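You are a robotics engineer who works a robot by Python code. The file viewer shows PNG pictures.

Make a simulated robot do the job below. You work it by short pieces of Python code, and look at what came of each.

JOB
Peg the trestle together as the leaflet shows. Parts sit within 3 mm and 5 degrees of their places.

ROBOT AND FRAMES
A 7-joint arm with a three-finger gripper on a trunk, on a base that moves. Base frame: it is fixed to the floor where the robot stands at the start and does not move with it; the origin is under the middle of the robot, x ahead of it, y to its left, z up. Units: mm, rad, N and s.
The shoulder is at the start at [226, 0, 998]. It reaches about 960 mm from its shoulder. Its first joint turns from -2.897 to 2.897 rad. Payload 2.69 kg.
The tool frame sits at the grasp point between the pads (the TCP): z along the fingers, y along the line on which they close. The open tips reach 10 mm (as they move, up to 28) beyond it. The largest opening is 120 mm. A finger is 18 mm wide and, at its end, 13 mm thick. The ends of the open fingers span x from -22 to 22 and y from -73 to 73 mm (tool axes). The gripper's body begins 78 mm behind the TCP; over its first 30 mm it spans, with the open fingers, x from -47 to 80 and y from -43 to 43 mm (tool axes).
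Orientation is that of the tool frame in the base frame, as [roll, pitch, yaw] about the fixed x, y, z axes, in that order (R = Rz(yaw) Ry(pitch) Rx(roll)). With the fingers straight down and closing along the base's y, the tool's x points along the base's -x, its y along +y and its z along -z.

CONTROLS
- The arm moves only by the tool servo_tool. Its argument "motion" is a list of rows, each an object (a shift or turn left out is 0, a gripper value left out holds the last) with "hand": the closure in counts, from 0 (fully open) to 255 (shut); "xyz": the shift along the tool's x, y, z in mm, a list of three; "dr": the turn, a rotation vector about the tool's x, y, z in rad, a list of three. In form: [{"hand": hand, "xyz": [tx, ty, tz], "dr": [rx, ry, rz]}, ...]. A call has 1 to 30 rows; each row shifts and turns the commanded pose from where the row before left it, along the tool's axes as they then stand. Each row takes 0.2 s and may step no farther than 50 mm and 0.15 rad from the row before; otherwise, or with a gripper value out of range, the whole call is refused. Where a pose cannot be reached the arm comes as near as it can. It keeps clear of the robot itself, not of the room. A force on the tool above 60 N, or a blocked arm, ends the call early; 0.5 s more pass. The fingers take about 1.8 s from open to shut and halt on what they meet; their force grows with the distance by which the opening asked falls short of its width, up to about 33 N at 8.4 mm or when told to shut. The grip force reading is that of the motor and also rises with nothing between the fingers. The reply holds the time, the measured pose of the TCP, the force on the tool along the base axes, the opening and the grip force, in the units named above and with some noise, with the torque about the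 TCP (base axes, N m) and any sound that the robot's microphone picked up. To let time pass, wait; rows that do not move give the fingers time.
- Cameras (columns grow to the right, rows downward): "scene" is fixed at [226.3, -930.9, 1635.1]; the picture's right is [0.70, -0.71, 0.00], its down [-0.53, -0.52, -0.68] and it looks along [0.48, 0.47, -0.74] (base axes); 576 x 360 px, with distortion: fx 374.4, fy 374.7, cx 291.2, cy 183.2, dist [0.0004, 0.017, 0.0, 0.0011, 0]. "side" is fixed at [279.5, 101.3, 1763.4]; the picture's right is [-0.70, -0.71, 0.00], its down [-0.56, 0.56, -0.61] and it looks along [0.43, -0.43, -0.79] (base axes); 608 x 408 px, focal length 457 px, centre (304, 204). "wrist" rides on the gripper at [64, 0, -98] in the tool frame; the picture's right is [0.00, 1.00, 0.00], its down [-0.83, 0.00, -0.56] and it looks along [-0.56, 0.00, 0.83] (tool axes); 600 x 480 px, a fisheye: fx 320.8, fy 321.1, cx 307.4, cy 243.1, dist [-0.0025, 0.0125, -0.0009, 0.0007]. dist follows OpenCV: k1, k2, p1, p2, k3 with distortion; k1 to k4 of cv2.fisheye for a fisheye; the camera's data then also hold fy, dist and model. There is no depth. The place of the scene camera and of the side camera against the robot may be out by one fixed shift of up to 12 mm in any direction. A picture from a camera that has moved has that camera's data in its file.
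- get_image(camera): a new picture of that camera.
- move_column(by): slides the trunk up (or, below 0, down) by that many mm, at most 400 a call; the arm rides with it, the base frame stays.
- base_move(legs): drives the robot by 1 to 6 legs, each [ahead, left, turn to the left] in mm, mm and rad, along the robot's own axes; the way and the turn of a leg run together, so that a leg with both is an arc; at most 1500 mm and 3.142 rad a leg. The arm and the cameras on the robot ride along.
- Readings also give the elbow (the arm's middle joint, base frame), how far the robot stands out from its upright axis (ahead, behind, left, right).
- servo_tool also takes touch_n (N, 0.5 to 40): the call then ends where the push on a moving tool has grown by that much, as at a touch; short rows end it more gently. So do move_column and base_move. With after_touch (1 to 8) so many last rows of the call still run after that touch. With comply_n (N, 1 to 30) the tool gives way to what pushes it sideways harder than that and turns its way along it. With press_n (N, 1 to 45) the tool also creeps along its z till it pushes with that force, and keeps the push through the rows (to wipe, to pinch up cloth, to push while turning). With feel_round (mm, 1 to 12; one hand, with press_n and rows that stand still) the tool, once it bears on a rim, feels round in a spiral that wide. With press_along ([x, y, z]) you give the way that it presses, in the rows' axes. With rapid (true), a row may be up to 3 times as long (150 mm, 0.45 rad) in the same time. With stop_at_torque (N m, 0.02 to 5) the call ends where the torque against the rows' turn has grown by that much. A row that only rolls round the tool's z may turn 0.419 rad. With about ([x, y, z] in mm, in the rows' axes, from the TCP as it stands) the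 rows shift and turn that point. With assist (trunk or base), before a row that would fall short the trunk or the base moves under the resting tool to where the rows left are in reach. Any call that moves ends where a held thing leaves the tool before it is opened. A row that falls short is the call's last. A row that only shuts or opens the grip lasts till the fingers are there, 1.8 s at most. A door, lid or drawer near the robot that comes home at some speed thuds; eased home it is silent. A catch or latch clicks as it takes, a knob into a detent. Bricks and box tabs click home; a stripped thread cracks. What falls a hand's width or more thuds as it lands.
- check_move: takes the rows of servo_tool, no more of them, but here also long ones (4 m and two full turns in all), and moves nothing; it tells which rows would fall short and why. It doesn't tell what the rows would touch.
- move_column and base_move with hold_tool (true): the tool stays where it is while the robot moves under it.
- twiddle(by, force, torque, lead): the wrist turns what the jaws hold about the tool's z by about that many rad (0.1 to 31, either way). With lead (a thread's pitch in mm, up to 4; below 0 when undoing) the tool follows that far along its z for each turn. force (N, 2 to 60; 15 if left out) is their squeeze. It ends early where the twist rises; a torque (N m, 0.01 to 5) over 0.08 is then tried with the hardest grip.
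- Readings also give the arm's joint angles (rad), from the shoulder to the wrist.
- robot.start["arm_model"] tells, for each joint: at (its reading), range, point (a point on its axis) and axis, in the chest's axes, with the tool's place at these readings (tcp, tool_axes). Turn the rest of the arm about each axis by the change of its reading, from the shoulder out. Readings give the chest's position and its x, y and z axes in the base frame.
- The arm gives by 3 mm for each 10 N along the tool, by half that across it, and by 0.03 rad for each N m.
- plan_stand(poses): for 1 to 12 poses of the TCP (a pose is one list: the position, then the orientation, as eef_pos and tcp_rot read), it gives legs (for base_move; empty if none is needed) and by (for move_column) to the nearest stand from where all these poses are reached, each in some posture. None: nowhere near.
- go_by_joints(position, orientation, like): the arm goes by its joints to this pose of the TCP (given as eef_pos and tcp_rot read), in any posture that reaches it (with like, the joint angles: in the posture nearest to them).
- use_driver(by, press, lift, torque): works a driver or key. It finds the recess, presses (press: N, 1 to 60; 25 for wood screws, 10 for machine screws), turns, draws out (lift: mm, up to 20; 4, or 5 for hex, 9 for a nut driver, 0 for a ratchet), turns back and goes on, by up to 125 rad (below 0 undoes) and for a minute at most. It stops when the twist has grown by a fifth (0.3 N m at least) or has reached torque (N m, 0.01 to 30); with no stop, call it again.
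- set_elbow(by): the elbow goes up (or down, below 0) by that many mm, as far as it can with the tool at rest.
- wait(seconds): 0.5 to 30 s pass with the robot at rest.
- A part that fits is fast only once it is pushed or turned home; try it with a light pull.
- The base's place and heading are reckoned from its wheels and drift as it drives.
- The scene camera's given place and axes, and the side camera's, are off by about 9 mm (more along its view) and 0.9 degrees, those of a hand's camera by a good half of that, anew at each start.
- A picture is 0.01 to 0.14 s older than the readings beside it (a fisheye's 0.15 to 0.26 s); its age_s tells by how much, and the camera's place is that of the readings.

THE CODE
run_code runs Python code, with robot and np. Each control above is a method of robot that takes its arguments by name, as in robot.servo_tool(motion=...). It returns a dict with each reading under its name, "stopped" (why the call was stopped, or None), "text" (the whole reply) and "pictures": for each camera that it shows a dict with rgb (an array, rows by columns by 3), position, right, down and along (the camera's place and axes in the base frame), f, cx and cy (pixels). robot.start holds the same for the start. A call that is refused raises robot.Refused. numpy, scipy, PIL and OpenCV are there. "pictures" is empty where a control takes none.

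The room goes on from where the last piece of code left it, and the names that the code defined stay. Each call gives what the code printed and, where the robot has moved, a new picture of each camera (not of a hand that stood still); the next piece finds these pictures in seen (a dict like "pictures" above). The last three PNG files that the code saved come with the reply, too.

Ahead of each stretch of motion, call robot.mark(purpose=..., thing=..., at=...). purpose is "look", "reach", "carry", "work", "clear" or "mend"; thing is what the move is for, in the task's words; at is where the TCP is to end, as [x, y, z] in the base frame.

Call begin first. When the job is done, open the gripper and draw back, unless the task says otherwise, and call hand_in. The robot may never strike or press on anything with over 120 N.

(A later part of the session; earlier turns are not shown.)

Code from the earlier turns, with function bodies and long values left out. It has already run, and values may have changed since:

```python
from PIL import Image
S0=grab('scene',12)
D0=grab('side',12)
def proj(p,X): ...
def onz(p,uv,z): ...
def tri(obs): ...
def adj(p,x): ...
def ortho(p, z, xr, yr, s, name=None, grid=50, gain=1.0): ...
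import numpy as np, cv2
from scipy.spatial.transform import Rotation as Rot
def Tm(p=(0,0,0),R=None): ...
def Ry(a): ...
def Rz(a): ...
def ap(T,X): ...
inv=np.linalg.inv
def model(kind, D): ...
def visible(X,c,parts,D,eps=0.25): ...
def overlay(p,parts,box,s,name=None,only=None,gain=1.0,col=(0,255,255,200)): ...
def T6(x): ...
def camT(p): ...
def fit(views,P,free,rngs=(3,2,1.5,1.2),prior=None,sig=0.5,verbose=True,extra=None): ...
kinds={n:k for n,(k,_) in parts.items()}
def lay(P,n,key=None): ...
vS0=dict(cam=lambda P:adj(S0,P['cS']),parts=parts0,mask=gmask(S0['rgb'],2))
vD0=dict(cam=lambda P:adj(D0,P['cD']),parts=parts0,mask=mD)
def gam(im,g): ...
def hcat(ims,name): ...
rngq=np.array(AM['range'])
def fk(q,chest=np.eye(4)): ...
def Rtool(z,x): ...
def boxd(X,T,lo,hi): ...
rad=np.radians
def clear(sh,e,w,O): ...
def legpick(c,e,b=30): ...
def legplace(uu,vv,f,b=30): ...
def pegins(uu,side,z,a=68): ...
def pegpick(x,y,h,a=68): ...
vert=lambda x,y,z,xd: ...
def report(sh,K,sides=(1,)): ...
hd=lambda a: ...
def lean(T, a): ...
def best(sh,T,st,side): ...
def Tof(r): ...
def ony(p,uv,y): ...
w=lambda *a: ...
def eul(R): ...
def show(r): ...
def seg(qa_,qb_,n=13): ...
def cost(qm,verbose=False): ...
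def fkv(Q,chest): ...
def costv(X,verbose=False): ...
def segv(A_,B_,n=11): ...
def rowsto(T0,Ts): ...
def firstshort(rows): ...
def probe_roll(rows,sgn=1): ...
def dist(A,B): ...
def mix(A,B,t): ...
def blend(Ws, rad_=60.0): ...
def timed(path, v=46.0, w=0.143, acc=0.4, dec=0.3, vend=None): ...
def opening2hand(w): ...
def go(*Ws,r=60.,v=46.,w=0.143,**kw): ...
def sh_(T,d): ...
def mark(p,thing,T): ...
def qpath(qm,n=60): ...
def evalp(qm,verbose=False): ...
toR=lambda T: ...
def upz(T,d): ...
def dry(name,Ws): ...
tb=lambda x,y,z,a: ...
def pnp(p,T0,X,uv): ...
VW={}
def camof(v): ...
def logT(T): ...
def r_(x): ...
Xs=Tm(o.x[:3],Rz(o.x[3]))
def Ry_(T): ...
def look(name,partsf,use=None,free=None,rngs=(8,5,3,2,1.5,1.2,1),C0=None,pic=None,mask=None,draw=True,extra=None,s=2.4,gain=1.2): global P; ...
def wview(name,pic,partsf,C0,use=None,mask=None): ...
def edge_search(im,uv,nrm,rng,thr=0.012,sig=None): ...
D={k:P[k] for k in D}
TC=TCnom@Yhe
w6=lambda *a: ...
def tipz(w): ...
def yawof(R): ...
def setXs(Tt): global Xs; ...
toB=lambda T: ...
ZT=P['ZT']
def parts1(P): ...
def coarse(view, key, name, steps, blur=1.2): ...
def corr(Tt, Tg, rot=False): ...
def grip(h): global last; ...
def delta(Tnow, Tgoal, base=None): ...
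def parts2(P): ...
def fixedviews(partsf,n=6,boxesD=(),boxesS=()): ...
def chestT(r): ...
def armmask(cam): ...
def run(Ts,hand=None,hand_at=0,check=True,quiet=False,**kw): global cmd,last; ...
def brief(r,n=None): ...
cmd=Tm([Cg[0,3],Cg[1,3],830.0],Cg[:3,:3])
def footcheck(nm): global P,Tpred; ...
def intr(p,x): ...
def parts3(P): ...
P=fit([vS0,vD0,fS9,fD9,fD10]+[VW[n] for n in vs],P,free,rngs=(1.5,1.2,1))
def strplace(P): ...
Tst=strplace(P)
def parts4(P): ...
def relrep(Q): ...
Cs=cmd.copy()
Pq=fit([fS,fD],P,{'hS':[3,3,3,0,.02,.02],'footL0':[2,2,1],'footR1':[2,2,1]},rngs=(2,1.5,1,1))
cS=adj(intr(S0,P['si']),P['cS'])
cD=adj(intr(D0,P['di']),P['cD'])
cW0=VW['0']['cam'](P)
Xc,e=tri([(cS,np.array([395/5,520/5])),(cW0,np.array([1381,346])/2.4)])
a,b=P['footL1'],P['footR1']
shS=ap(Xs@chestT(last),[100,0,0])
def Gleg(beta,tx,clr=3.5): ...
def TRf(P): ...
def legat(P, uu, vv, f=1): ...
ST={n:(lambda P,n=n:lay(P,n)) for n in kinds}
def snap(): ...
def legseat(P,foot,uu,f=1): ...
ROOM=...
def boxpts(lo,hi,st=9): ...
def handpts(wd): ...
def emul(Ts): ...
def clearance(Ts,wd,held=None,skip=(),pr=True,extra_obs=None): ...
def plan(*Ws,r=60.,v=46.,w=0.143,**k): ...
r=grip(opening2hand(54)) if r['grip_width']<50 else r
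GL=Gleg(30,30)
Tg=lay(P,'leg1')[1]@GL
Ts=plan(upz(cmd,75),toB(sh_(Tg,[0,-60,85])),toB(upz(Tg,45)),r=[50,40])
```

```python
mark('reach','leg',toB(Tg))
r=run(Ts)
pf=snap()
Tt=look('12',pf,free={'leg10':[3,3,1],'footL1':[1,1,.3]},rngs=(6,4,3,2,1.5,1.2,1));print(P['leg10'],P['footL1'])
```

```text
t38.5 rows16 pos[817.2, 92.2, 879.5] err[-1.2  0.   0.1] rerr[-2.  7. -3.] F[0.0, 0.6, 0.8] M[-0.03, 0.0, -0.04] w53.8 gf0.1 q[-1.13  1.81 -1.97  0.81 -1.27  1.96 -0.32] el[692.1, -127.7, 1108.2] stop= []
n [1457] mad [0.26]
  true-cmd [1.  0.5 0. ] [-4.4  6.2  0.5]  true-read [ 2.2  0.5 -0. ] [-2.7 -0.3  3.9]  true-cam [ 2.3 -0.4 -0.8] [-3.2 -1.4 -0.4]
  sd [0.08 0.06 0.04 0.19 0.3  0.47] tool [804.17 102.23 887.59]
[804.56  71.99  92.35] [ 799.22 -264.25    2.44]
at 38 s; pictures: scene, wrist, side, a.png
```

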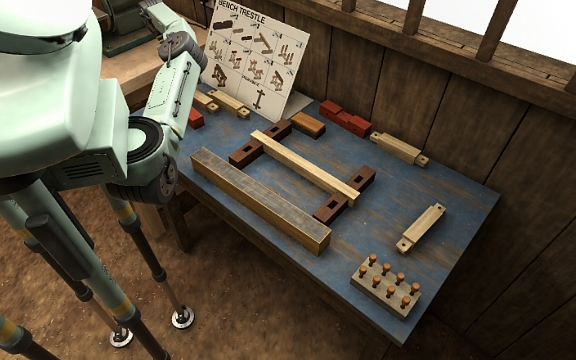

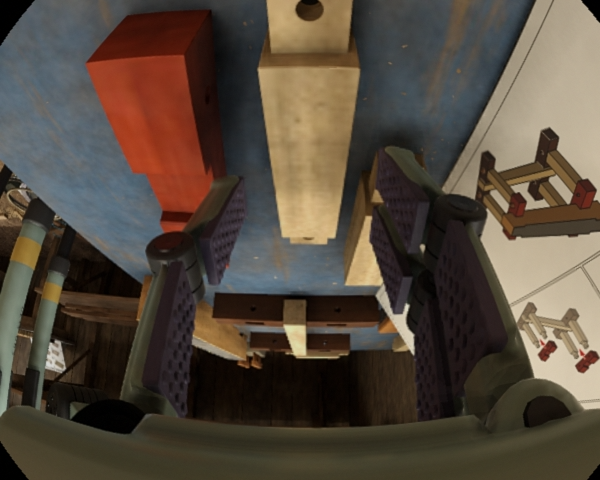

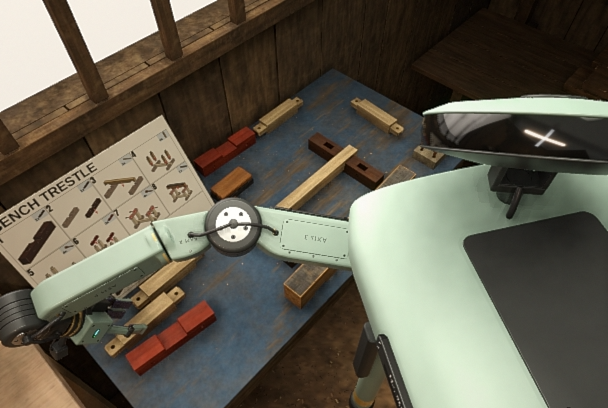

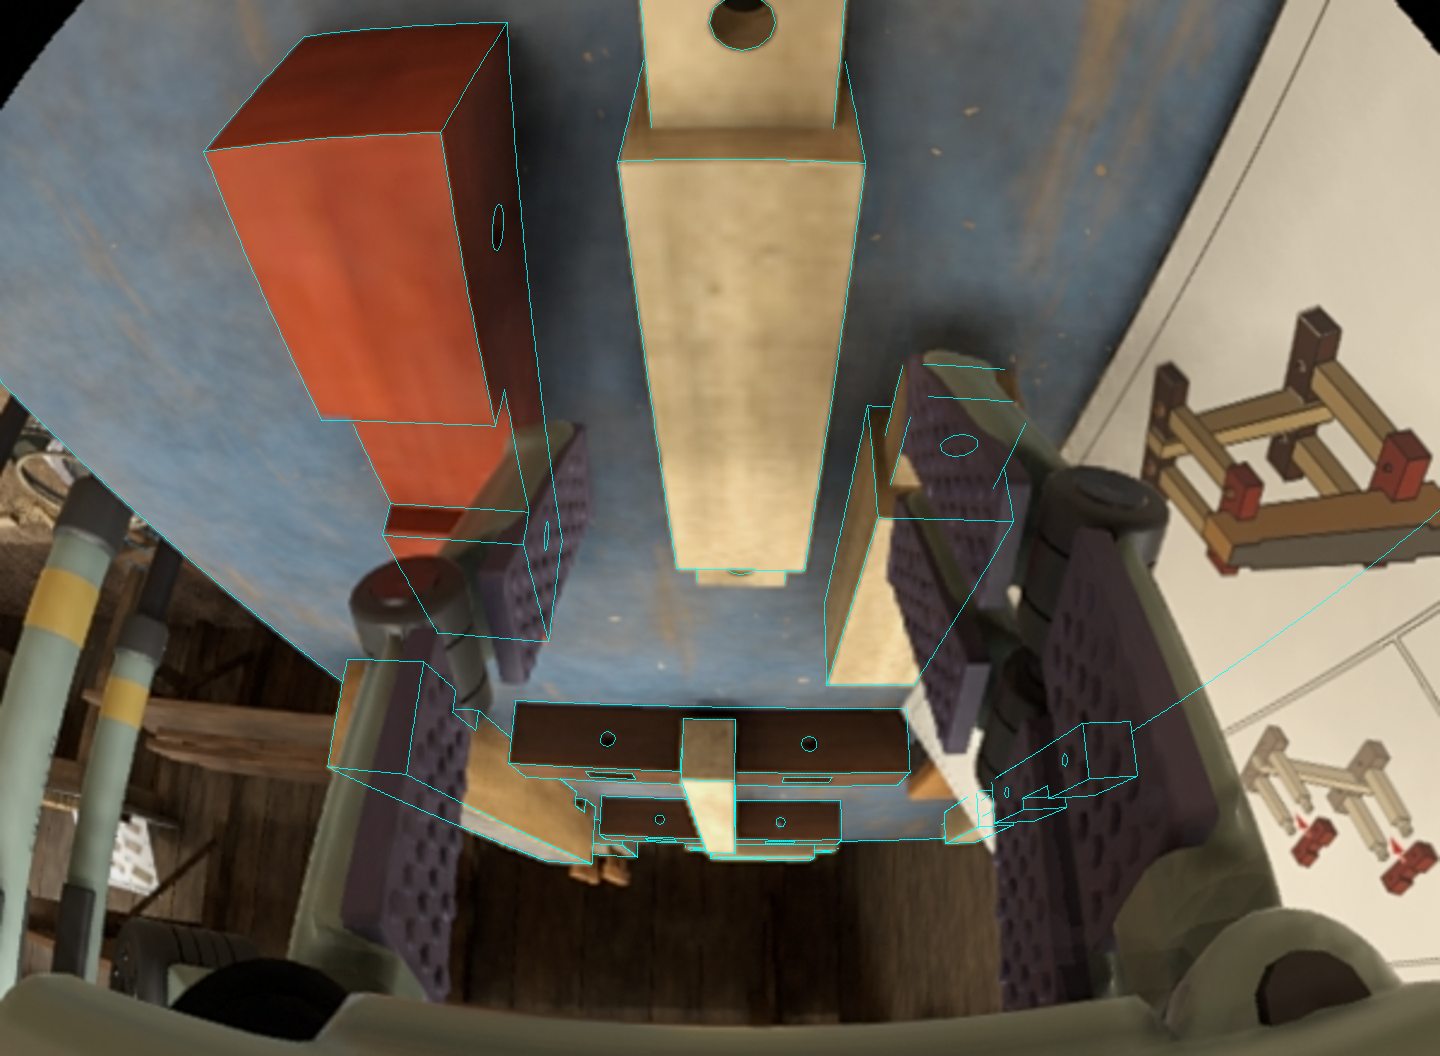

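```python
Image.fromarray(gam(VW['12']['pic']['rgb'][110:390,460:600],1.2)).rotate(90,expand=True).resize((1400,700),Image.BICUBIC).save('b.png')
def pick(Tt,Tg,thing,v=22):
    Cg=corr(Tt,Tg);Cg=upz(Cg,0.8)
    mark('reach',thing,Cg)
    r=go(Cg,v=v,touch_n=8)
    if r['stopped']:return False
    grip(255);return True
Tg=lay(P,'leg1')[1]@GL
if pick(Tt,Tg,'leg'):
    T0=lay(P,'leg1')[1];P['h1']=np.zeros(6);ST['leg1']=lambda P,T0=T0:('leg',T0@T6(P['h1']))
    Tt=look('13',snap(),free={'h1':[2,2,1,.02,.02,.02]},rngs=(6,4,3,2,1.5,1.2,1));print(P['h1']*[1,1,1,1e3,1e3,1e3])
    H=inv(Tt)@ST['leg1'](P)[1];print(logT(GL@H)*[1,1,1,1e3,1e3,1e3])
```

```text
t40.7 rows5 pos[817.5, 91.5, 835.5] err[-0.1 -0.4  0.3] rerr[-1.  6. -1.] F[-0.7, -0.1, 0.1] M[0.0, 0.01, 0.04] w53.8 gf0.0 q[-1.13  1.75 -1.99  0.83 -1.3   1.9  -0.3 ] el[693.1, -128.2, 1087.7] stop= []
t41.7 rowsNone pos[817.8, 91.6, 836.0] err[ 0.2 -0.3  0.8] rerr[ 1.  3. -1.] F[0.8, -0.5, 0.1] M[-0.04, 0.03, 0.0] w36.1 gf33.3 q[-1.13  1.75 -1.99  0.83 -1.3   1.9  -0.3 ] el[695.1, -126.9, 1086.2] stop= ['mean force: [0.01, -0.06, 0.37]']
n [1259] mad [0.23]
  true-cmd [ 2.3  1.2 -0.9] [-1.1  1.6  3.8]  true-read [ 2.1  1.5 -1.8] [-1.5 -1.6  4.8]  true-cam [ 2.5  0.2 -2.2] [-1.3 -4.3 -1. ]
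  sd [0.06 0.05 0.05 0.18 0.3  0.45] tool [804.61 102.65 842.37]
[-0.47 -1.3  -0.91 -3.05 -4.27 -3.63]
[-1.09  0.1  -0.77 -4.68 -5.25 -7.43]
at 42 s; pictures: scene, wrist, side, b.png, a.png
```

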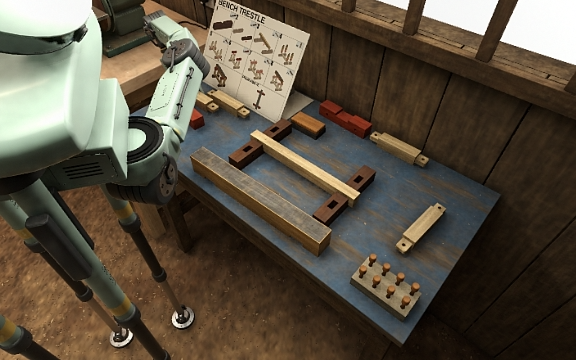

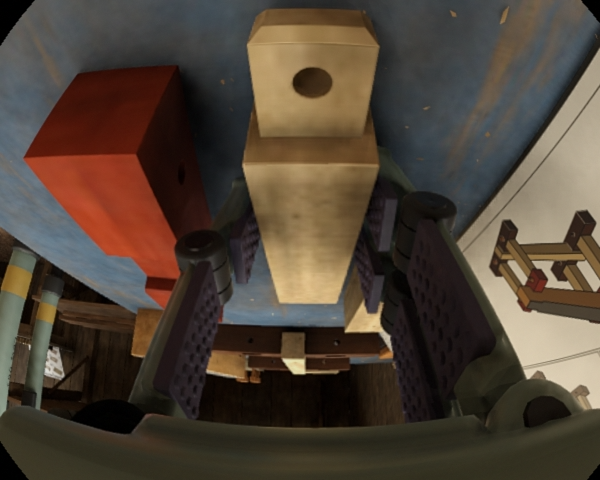

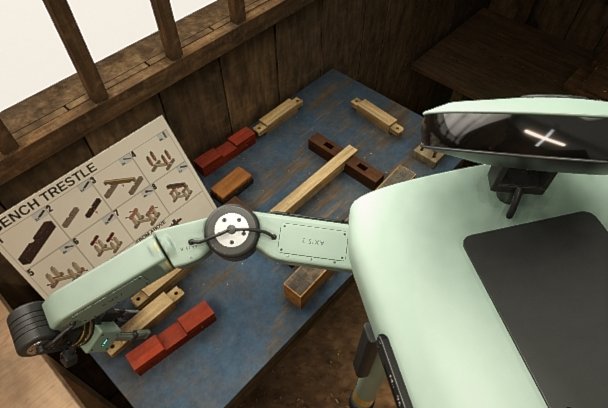

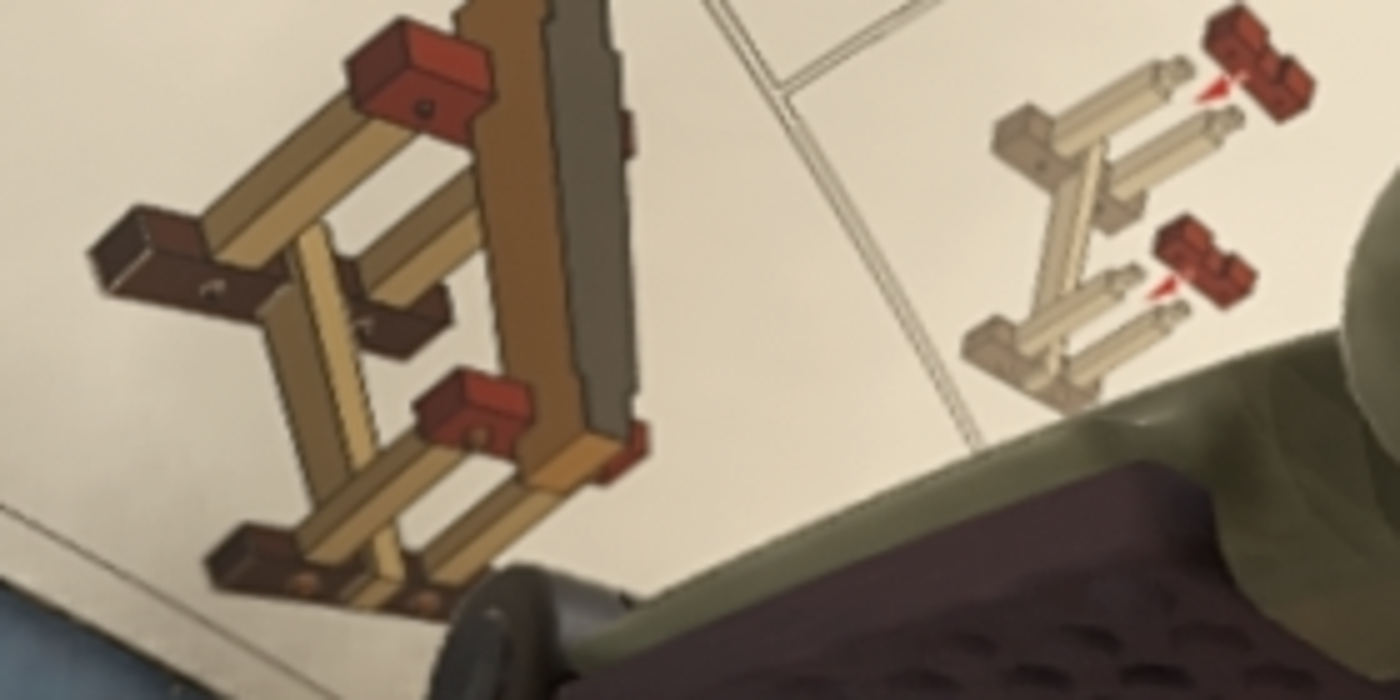

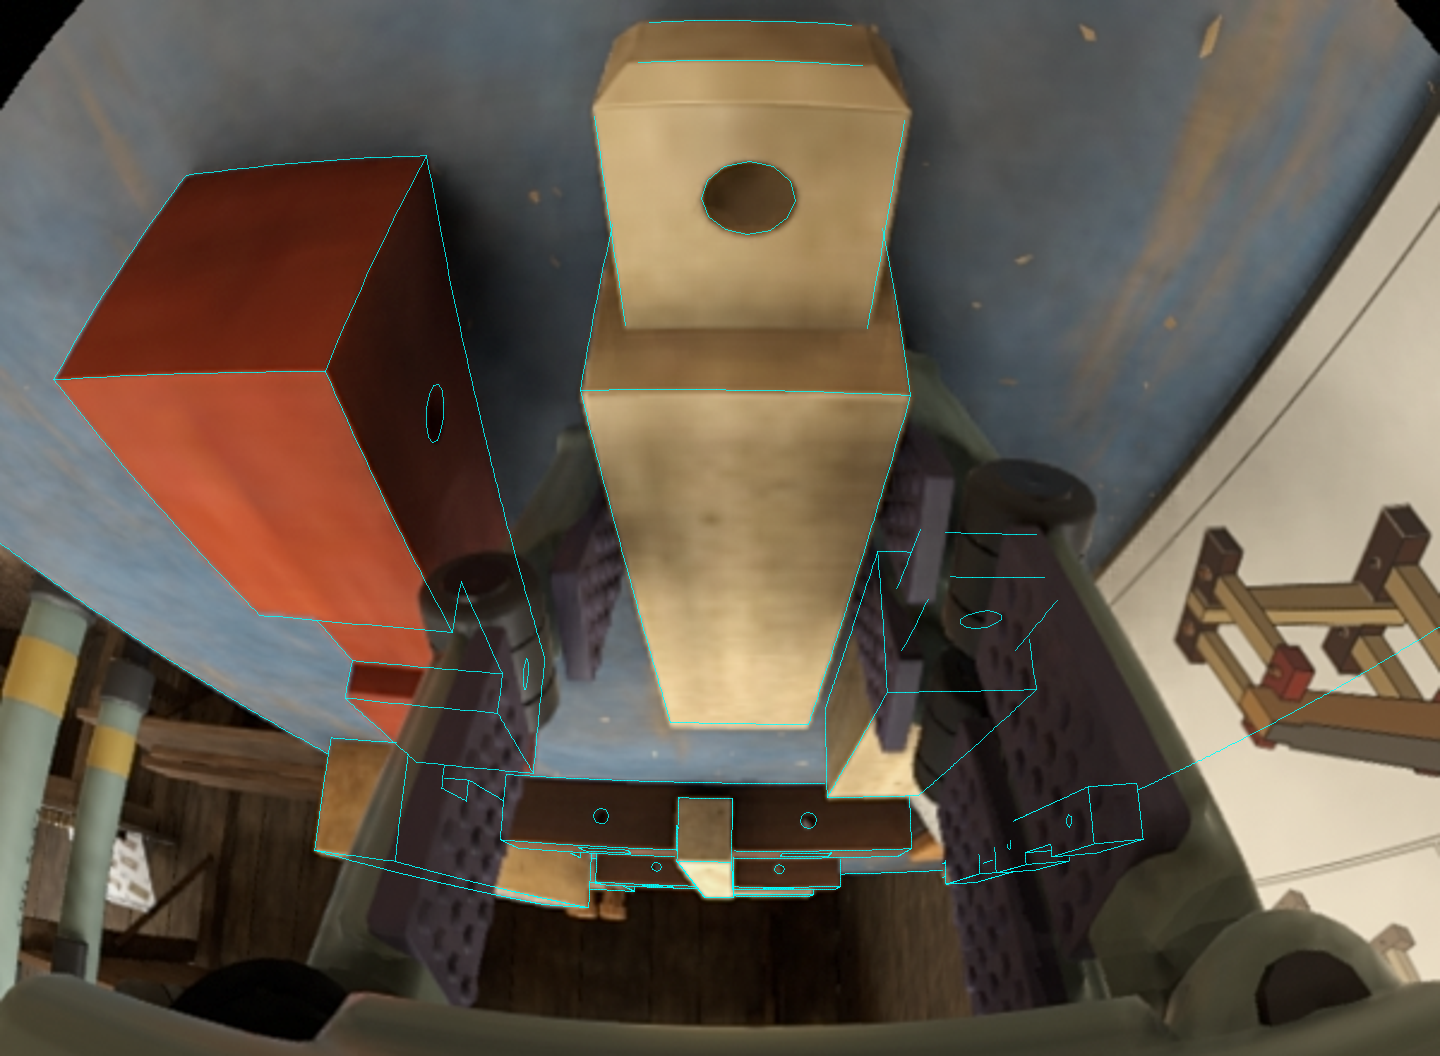

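```python
VW['12']['use']=None
Pl=fit([VW['12'],VW['13']],P,{'v12':[2,2,2,.01,.01,.01],'v13':[2,2,2,.01,.01,.01],'leg10':[2,2,1],'h1':[.5,2,.2,.005,.002,.02],'lL':1,'lW':.5,'lH':1,'lTW':1,'lTT':1,'lHX':1,'lHR':.5,'lTL':1,'lC':1,'hH':1,'hW':1,'hL':1,'head10':[2,2,1],'leg20':[2,2,1],'fH':1,'fHZ':1,'hHZ':1},prior={'h1':np.zeros(6)},rngs=(3,2,1.5,1.2))
print({k:float(round(Pl[k],2)) for k in('lL','lW','lH','lTW','lTT','lHX','lHR','lTL','lC','hH','hW','hL','fH','fHZ','hHZ')},Pl['h1']*[1,1,1,1e3,1e3,1e3])
T13=camT(VW['13']['cam'](Pl))@inv(TC);H2=inv(T13)@ST['leg1'](Pl)[1];print(logT(GL@H2)*[1,1,1,1e3,1e3,1e3],T13[:3,3]-(Xs@cmd)[:3,3])
print(ap(H,[-97,0,0]),ap(H2,[-97,0,0]),ap(inv(GL),[-97,0,0]))
overlay(VW['13']['cam'](Pl),snap()(Pl),(200,0,420,320),4.5,'a.png',only=['leg1'])
```

```text
n [1508, 1343] mad [0.21, 0.22]
{'lL': 131.21, 'lW': 35.9, 'lH': 35.64, 'lTW': 28.33, 'lTT': 16.33, 'lHX': 83.71, 'lHR': 4.78, 'lTL': 32.11, 'lC': 3.05, 'hH': 40.16, 'hW': 40.04, 'hL': 192.15, 'fH': 40.34, 'fHZ': 22.07, 'hHZ': 18.01} [ 0.17 -1.25  0.02 -3.06  2.32 -3.19]
[-1.84  0.11 -0.19 -3.95  1.42 -9.14] [ 2.09  2.56 -0.57]
[-100.34   -0.82   82.37] [-101.6    -1.     81.69] [-100.04    0.     80.72]
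at 42 s; pictures: a.png
```

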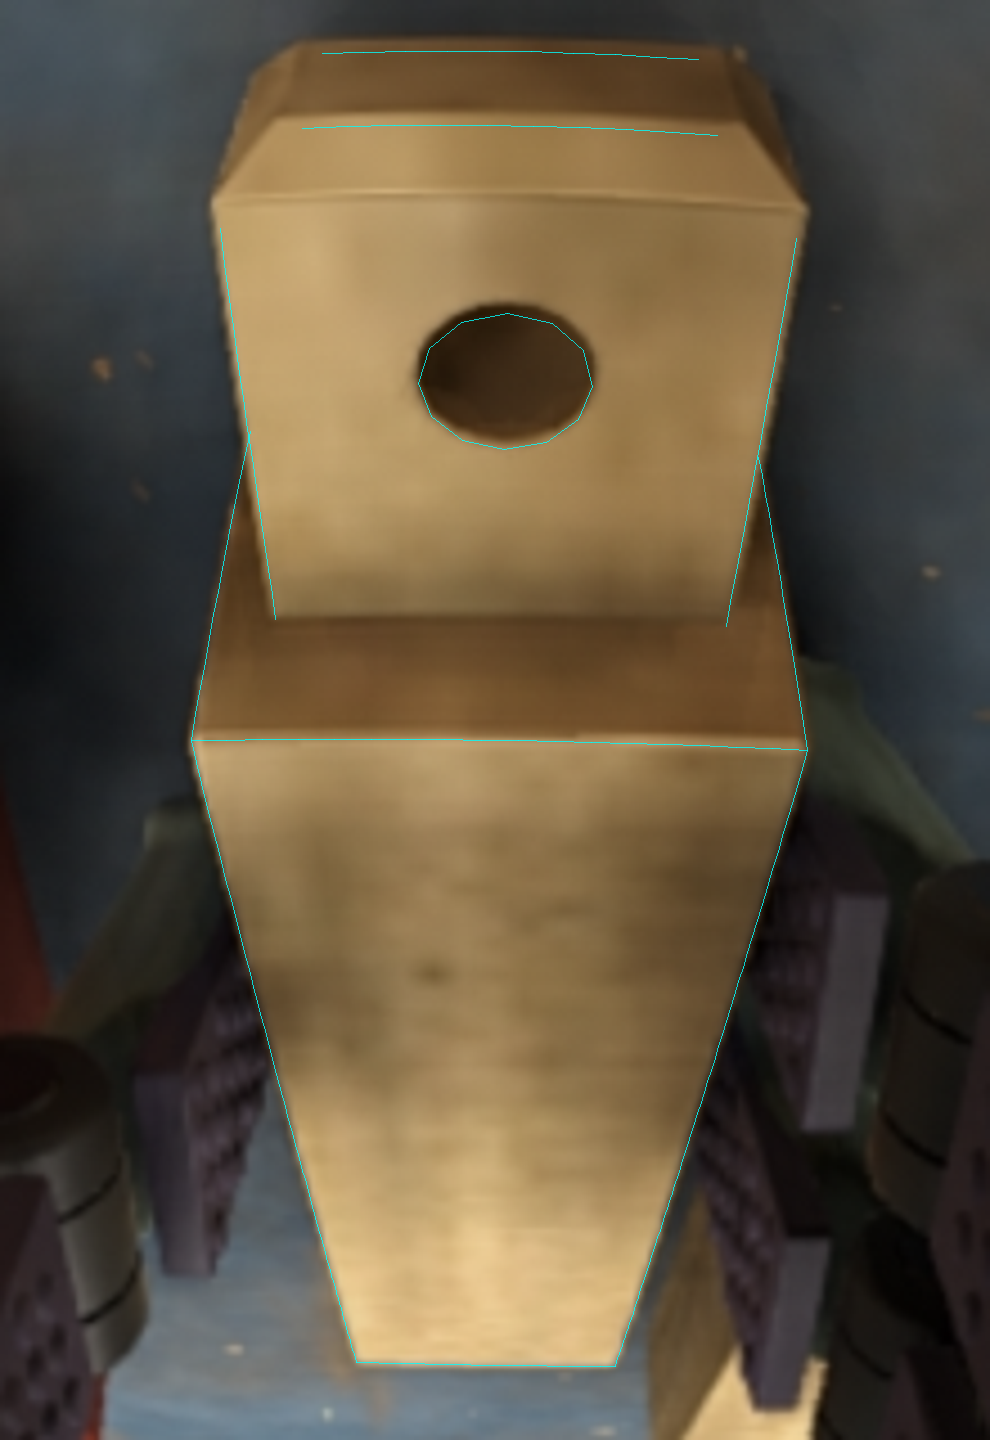

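```python
_model0=model
def model(kind,D):
    E,B=_model0(kind,D);bv=D.get('bv',0)
    if kind in('foot','head','str','beam','rack'):
        lo=B[:,0].min(0);hi=B[:,1].max(0);L=np.linalg.norm(E[:,1]-E[:,0],axis=1);k=L>3.6
        if kind in('foot','head'):k&=~(np.abs(E[:,:,1]).max(1)<D['MW']/2+.1)
        E[k]=np.clip(E[k],lo+bv,hi-bv)
    elif kind=='leg':
        E[:12]=np.clip(E[:12],B[0,0]+bv,B[0,1]-bv)
        L,TL,TW,TT=D['lL'],D['lTL'],D['lTW'],D['lTT'];ex=[]
        for s_ in(-1,1):
            for z in(-TT/2,TT/2):ex.append([[s_*(L/2+TL-D['lCL']),-TW/2,z],[s_*(L/2+TL-D['lCL']),TW/2,z]])
        E=np.vstack([E,ex])
    return E,B
_vis0=visible
def visible(X,c,parts,D,eps=None):return _vis0(X,c,parts,D,0.25+D.get('bv',0)*1.2)
P['bv']=0.2;P['lCL']=4.;P['lHR']=4.75;P['HR']=4.75
vs=['1','2','9','12','13']
free={'v'+n:[2,2,2,.01,.01,.01] for n in vs};free.update({n+'0':[2,2,1] for n in('leg1','leg2','leg3','leg4','head1','head2','beam','rack','footR','str','table')})
free.update({'h1':[.5,2,.2,.005,.002,.02],'bv':.3,'lCL':1,'lC':1,'lHR':.5,'HR':.5,'ML':1,'MW':1,'fNW':1,'bW':1,'bH':1,'footR1':[1,1,.3],'footL1':[1,1,.3],'cS':[3,3,3,.003,.003,.003],'cD':[3,3,3,.003,.003,.003],'wi':[.5,.5,.003,.003,.001]})
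P=fit([vS0,vD0]+[VW[n] for n in vs],P,free,prior={'h1':np.zeros(6)},rngs=(2,1.5,1.2));D={k:P[k] for k in list(D)+['bv','lCL']}
print({k:float(round(P[k],2)) for k in('bv','lCL','lC','lHR','HR','ML','MW','fNW','bW','bH')},P['h1']*[1,1,1,1e3,1e3,1e3],P['wi'],P['footL1'],P['footR1'],P['beam0'])
Tt=camof(VW['13'])@inv(TC);H=inv(Tt)@ST['leg1'](P)[1];print(ap(H,[-97,0,0]),logT(GL@H)*[1,1,1,1e3,1e3,1e3],Tt[:3,3]-(Xs@cmd)[:3,3])
Tseat=legseat(P,'footL',-60);Cg=toB(Tseat@inv(H))
mid=mix(cmd,Cg,0.5);mid[2,3]=Cg[2,3]+45
Ts=plan(sh_(cmd,[0,-5,55]),mid,upz(Cg,52),upz(Cg,40),r=[35,150,12])
c=clearance(Ts,36,held=('leg',H),skip=('leg1',))
```

```text
n [1564, 1699, 1310, 1252, 1162, 1526, 1405] mad [0.11, 0.11, 0.17, 0.19, 0.18, 0.24, 0.24]
{'bv': 0.14, 'lCL': 3.37, 'lC': 2.98, 'lHR': 4.75, 'HR': 4.72, 'ML': 29.22, 'MW': 17.0, 'fNW': 30.61, 'bW': 51.38, 'bH': 63.84} [-1.14 -1.03 -0.21  0.18 -1.2  -3.28] [ 0.22  0.11 -0.    0.    0.  ] [ 799.55 -263.44    2.29] [ 812.1  -584.35    2.61] [ 631.8  -417.81   94.36]
[-100.66   -1.3    80.85] [ -0.61   0.31   0.41   0.18  -2.27 -10.27] [ 2.12  0.03 -1.41]
rows 15 {'held-table': (7.8, 0), 'held-footL': (10.0, 14), 'hand-leg2': (10.9, 0), 'hand-table': (11.1, 0), 'hand-head1': (14.5, 0), 'held-leg2': (17.9, 0), 'held-str': (20.2, 10), 'held-head1': (24.2, 0)} lim [1.73 0.16 0.46 0.32 1.65 0.13 2.27] qend [ 0.83  1.13 -1.15  2.23 -0.95  1.39 -0.73]
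at 42 s; pictures: none, as the robot has not moved
```

```python
mark('carry','leg',Cg)
r=run(Ts)
def hovercheck(nm,part,kind,Tseat,up_,H,foot,rngs=(6,4,3,2,1.5,1.2,1),use=None):
    global P
    key='h'+nm;P[key]=np.zeros(6);Tp=upz(Tseat,up_);ST[part]=lambda P:(kind,Tp@T6(P[key]));pf=snap()
    Tt=look(nm,pf,free={key:[3,3,3,.02,.02,.02]},rngs=rngs,use=use)
    rep=lambda T:logT(inv(Tm(Tp[:3,3],ST[foot](P)[1][:3,:3]))@T@inv(Tm([0,0,0],ST[foot](P)[1][:3,:3].T@Tp[:3,:3])))*[1,1,1,1e3,1e3,1e3]
    Tw=ST[part](P)[1];print('wrist ',rep(Tw));print('byhand',rep(Tt@H))
    fS,fD=fixedviews(pf)
    Pq=fit([fS,fD],P,{key:[3,3,3,.02,.02,.02]},rngs=(2,1.5,1,1));print('fixed ',rep(ST[part](Pq)[1]),fit.sd[key]*[1,1,1,1e3,1e3,1e3])
    Pj=fit([VW[nm],fS,fD],P,{key:[3,3,3,.02,.02,.02],'v'+nm:[3,3,3,.01,.01,.01]},rngs=(2,1.5,1,1));print('joint ',rep(ST[part](Pj)[1]),fit.sd[key]*[1,1,1,1e3,1e3,1e3])
    if kind=='leg':
        for n_,T in(('wrist',Tw),('byhand',Tt@H),('fixed',ST[part](Pq)[1]),('joint',ST[part](Pj)[1])):print('   tip',n_,ST[foot](P)[1][:3,:3].T@(ap(T,[-97,0,0])-ap(Tseat,[-65,0,0])))
    c=Tp[:3,3];ims=[]
    for f_ in(fD,fS):
        cam=f_['cam'](Pj);u=proj(cam,c-[0,0,30])[0].astype(int);ims.append(overlay(cam,pf(Pj),(max(0,u[0]-65),max(0,u[1]-65),u[0]+65,u[1]+65),6,gain=1.3))
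    hcat(ims,'b.png');P=Pj
    return ST[part](P)[1],Tw,ST[part](Pq)[1]
Tj,Tw,Tq=hovercheck('14','leg1','leg',Tseat,40,H,'footL')
```

```text
t45.1 rows15 pos[749.1, -292.9, 970.6] err[-0.9  0.9 -1.6] rerr[-3.  2. -1.] F[0.6, 0.0, -2.1] M[-0.02, 0.03, 0.0] w36.1 gf32.9 q[ 0.81  1.09 -1.12  2.23 -0.98  1.43 -0.7 ] el[502.7, -658.1, 884.0] stop= []
n [1173] mad [0.25]
  true-cmd [ 1.1  0.2 -1.9] [-4.6 -0.6 -7.6]  true-read [ 2.  -0.7 -0.3] [-1.7 -2.3 -6.2]  true-cam [ 1.8 -1.3 -1.7] [-3.9  3.  -4.3]
  sd [0.14 0.13 0.08 0.46 0.44 0.27] tool [ 741.5  -285.    978.45]
wrist  [ 1.42 -0.18 -2.   -5.9  -2.4  -6.87]
byhand [ 1.3   0.04 -1.95 -4.64 -0.37 -7.63]
n [1071, 1111] mad [0.13, 0.13]
fixed  [ 0.32 -1.78 -3.47 -0.45 -7.19 -1.26] [ 0.5   0.23  0.26 11.31  4.3   3.85]
n [1176, 1067, 1107] mad [0.24, 0.13, 0.13]
joint  [ 1.37 -0.25 -2.   -6.   -2.15 -5.  ] [0.08 0.09 0.08 2.74 0.8  0.67]
   tip wrist [ 1.65 -0.75  6.01]
   tip byhand [ 1.34 -0.41  6.05]
   tip fixed [ 1.02 -1.82  4.53]
   tip joint [ 1.58 -0.83  6.  ]
at 45 s; pictures: scene, wrist, side, a.png, b.png
```

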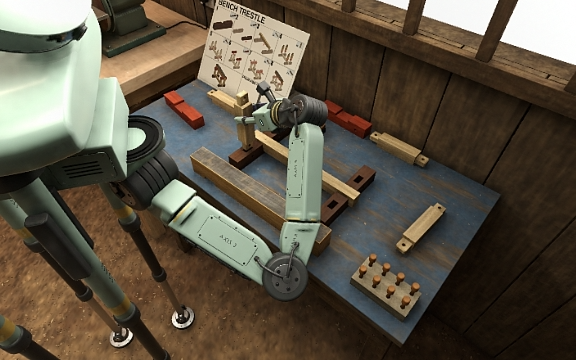

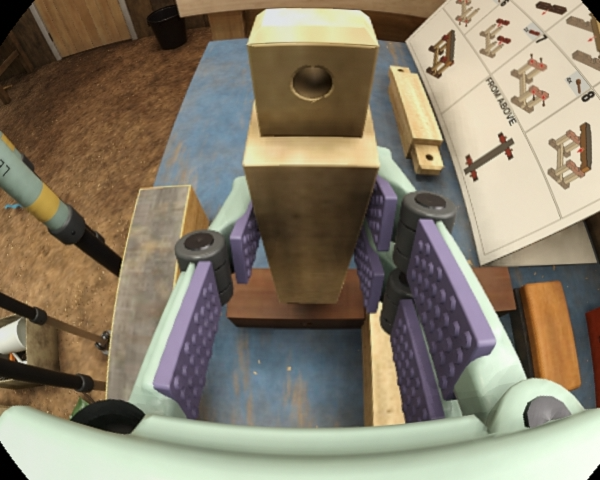

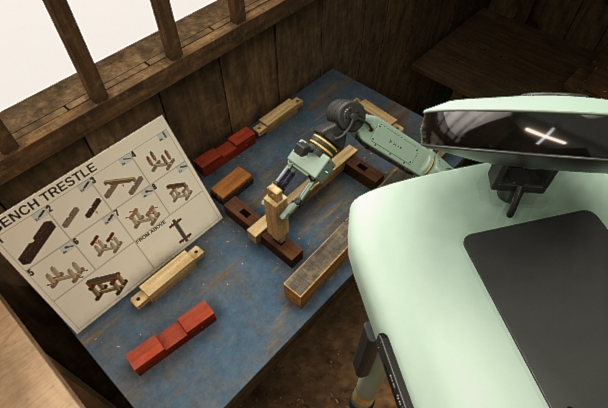

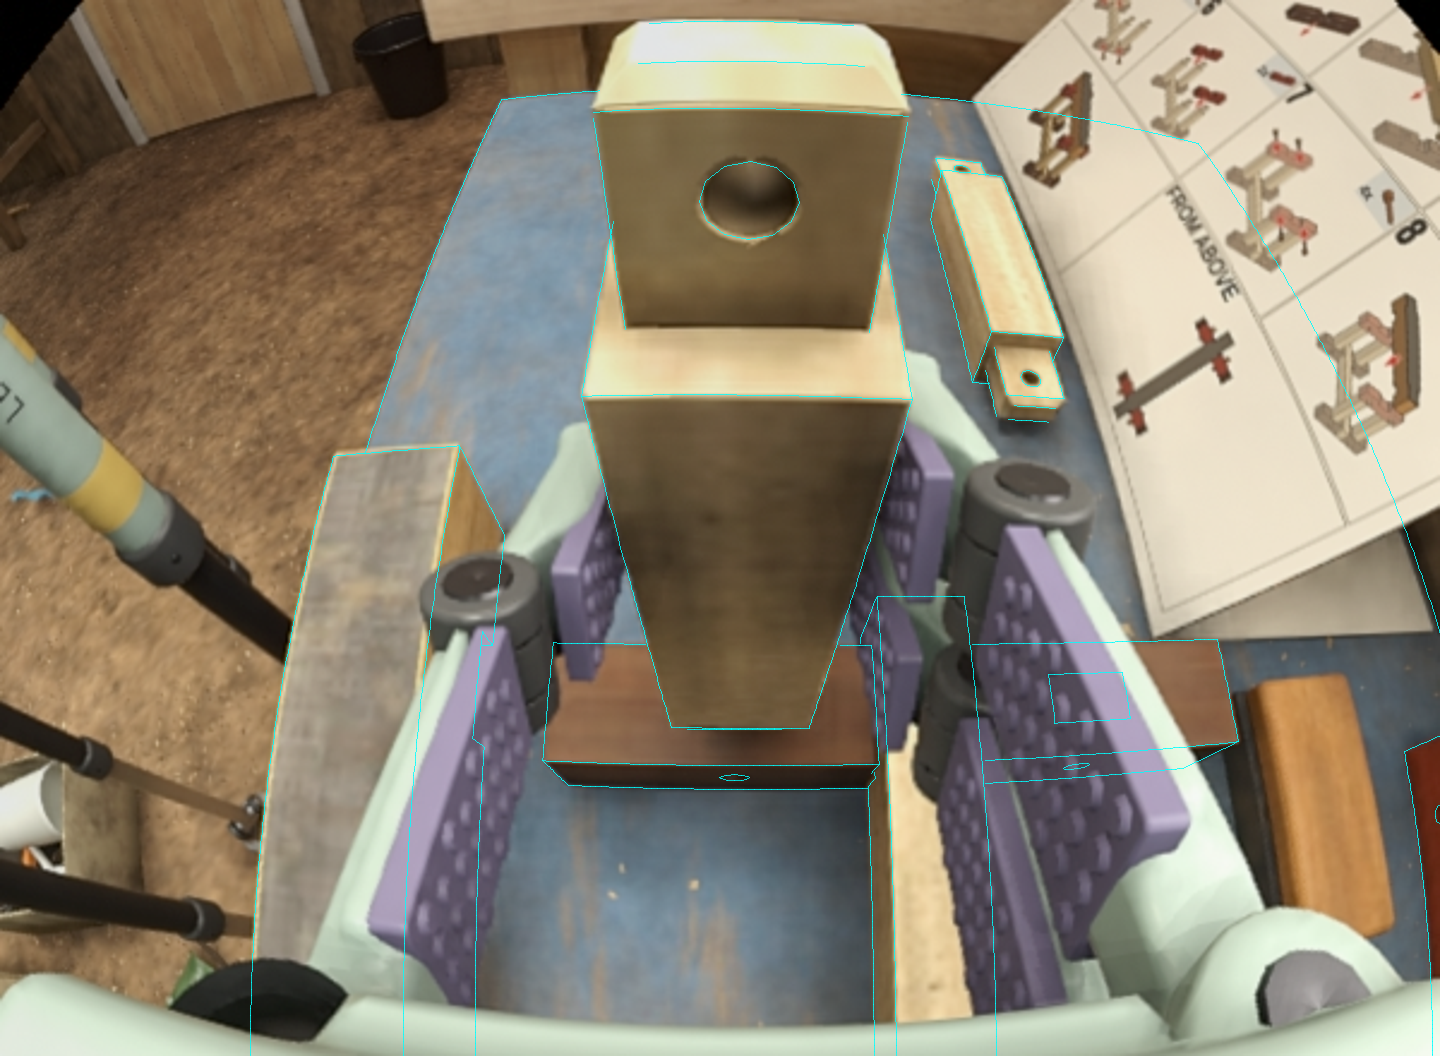

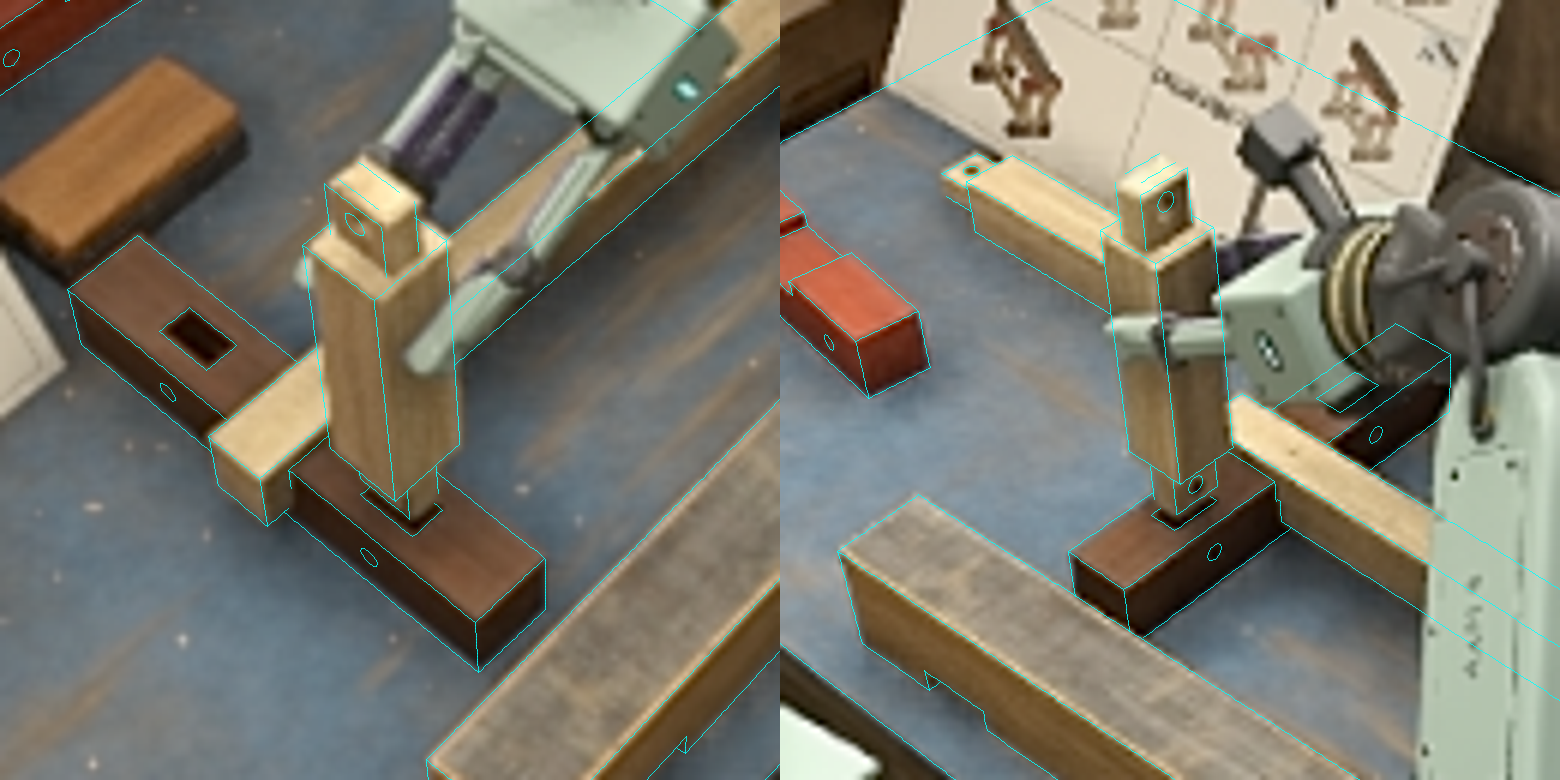

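```python
Pq=fit([VW['14']],P,{'footL1':[2,2,.5],'v14':[1,1,1,.003,.003,.003],'h14':[1,1,1,.003,.003,.003]},rngs=(2,1.5,1,1));print(Pq['footL1'],P['footL1'])
Tn=mix(Tj,Tq,0.3);Tn[2,3]=Tj[2,3]
P['footL1']=(P['footL1']+Pq['footL1']+np.array([799.65,-264.29,2.40]))/3;Tseat=legseat(P,'footL',-60)
Cs=delta(Tn,Tseat)
mark('carry','leg',Cs)
r=go(upz(Cs,35.5),upz(Cs,-4),r=0,v=12,touch_n=6);print(cmd[2,3]-Cs[2,3])
```

```text
n [1177] mad [0.23]
[ 799.87 -263.62    2.22] [ 799.55 -263.44    2.29]
t47.5 rows6 pos[748.8, -291.4, 936.3] err[-0.4  2.3  0. ] rerr[ 2.  1. -7.] F[0.6, 0.0, -1.6] M[0.01, -0.02, 0.01] w36.1 gf32.7 q[ 0.86  1.01 -1.21  2.24 -1.05  1.44 -0.75] el[487.2, -647.7, 860.0] stop=stopped in row 6: the force on the tool changed by as much as was asked; the commanded pose now lies on the ro []
2.186426271103983
at 48 s; pictures: scene, wrist, side
```

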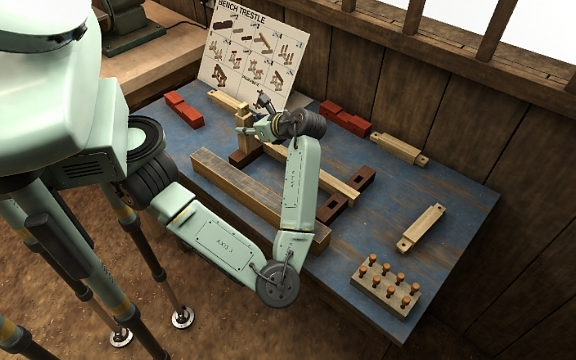

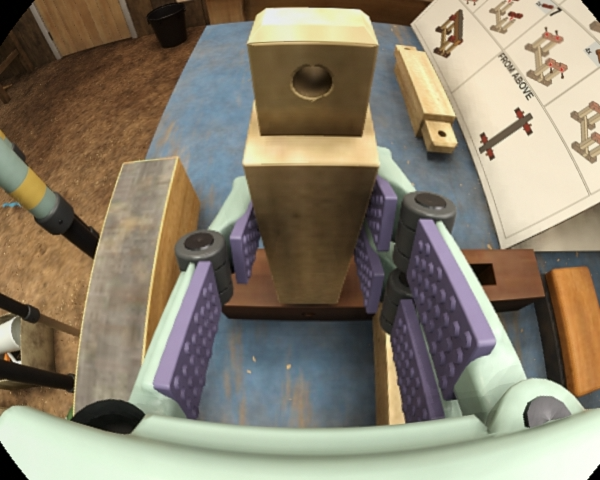

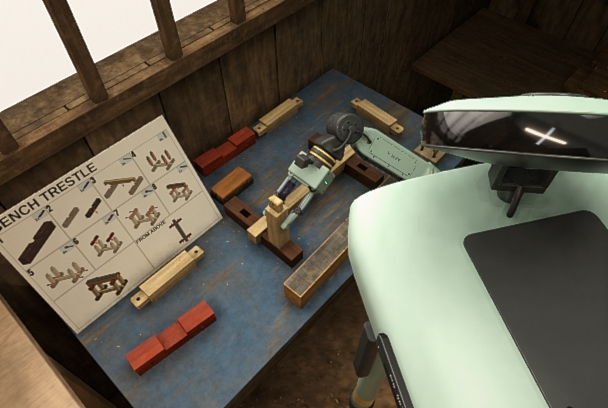

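```python
C0_=cmd.copy();mark('work','leg',Cs)
r=run([upz(C0_,-3),upz(C0_,-6),upz(C0_,-8),upz(C0_,-8),upz(C0_,-8)])
Tj,Tw,Tq=hovercheck('15','leg1','leg',Tseat,0,H,'footL')
```

```text
t48.6 rows5 pos[748.6, -292.5, 936.3] err[-0.6  1.2  8. ] rerr[ 12.   1. -10.] F[1.7, 1.9, 19.0] M[0.21, 0.09, -0.02] w36.1 gf32.7 q[ 0.86  1.   -1.22  2.24 -1.05  1.44 -0.76] el[487.2, -645.4, 855.8] stop= ['mean force: [1.42, 1.46, 17.65]']
n [1014] mad [0.18]
  true-cmd [ 1.3 -0.4  3.1] [  8.    3.  -12.3]  true-read [ 2.  -1.6 -4.9] [-3.7  1.6 -2.2]  true-cam [ 3.6 -2.  -4.1] [-5.2  4.  -4.7]
  sd [0.15 0.11 0.06 0.48 0.55 0.25] tool [ 740.92 -285.5   939.51]
wrist  [ 0.37 -0.44  3.53 -4.19  5.15 -6.76]
byhand [ 0.39  0.45 -0.56 12.45  6.3  -8.45]
n [1093, 1072] mad [0.13, 0.13]
fixed  [-0.8  -0.92  0.5   4.06 -6.8  -2.15] [ 0.57  0.27  0.29 11.39  5.58  4.31]
n [1015, 1087, 1069] mad [0.19, 0.13, 0.13]
joint  [ 0.24 -0.42  3.53 -4.32  4.96 -3.83] [0.07 0.1  0.07 4.91 0.87 0.79]
   tip wrist [ -0.13  -0.84 -28.47]
   tip byhand [ -0.22   1.66 -32.55]
   tip fixed [ -0.14  -0.53 -31.49]
   tip joint [ -0.24  -0.83 -28.46]
at 49 s; pictures: scene, wrist, side, a.png, b.png
```

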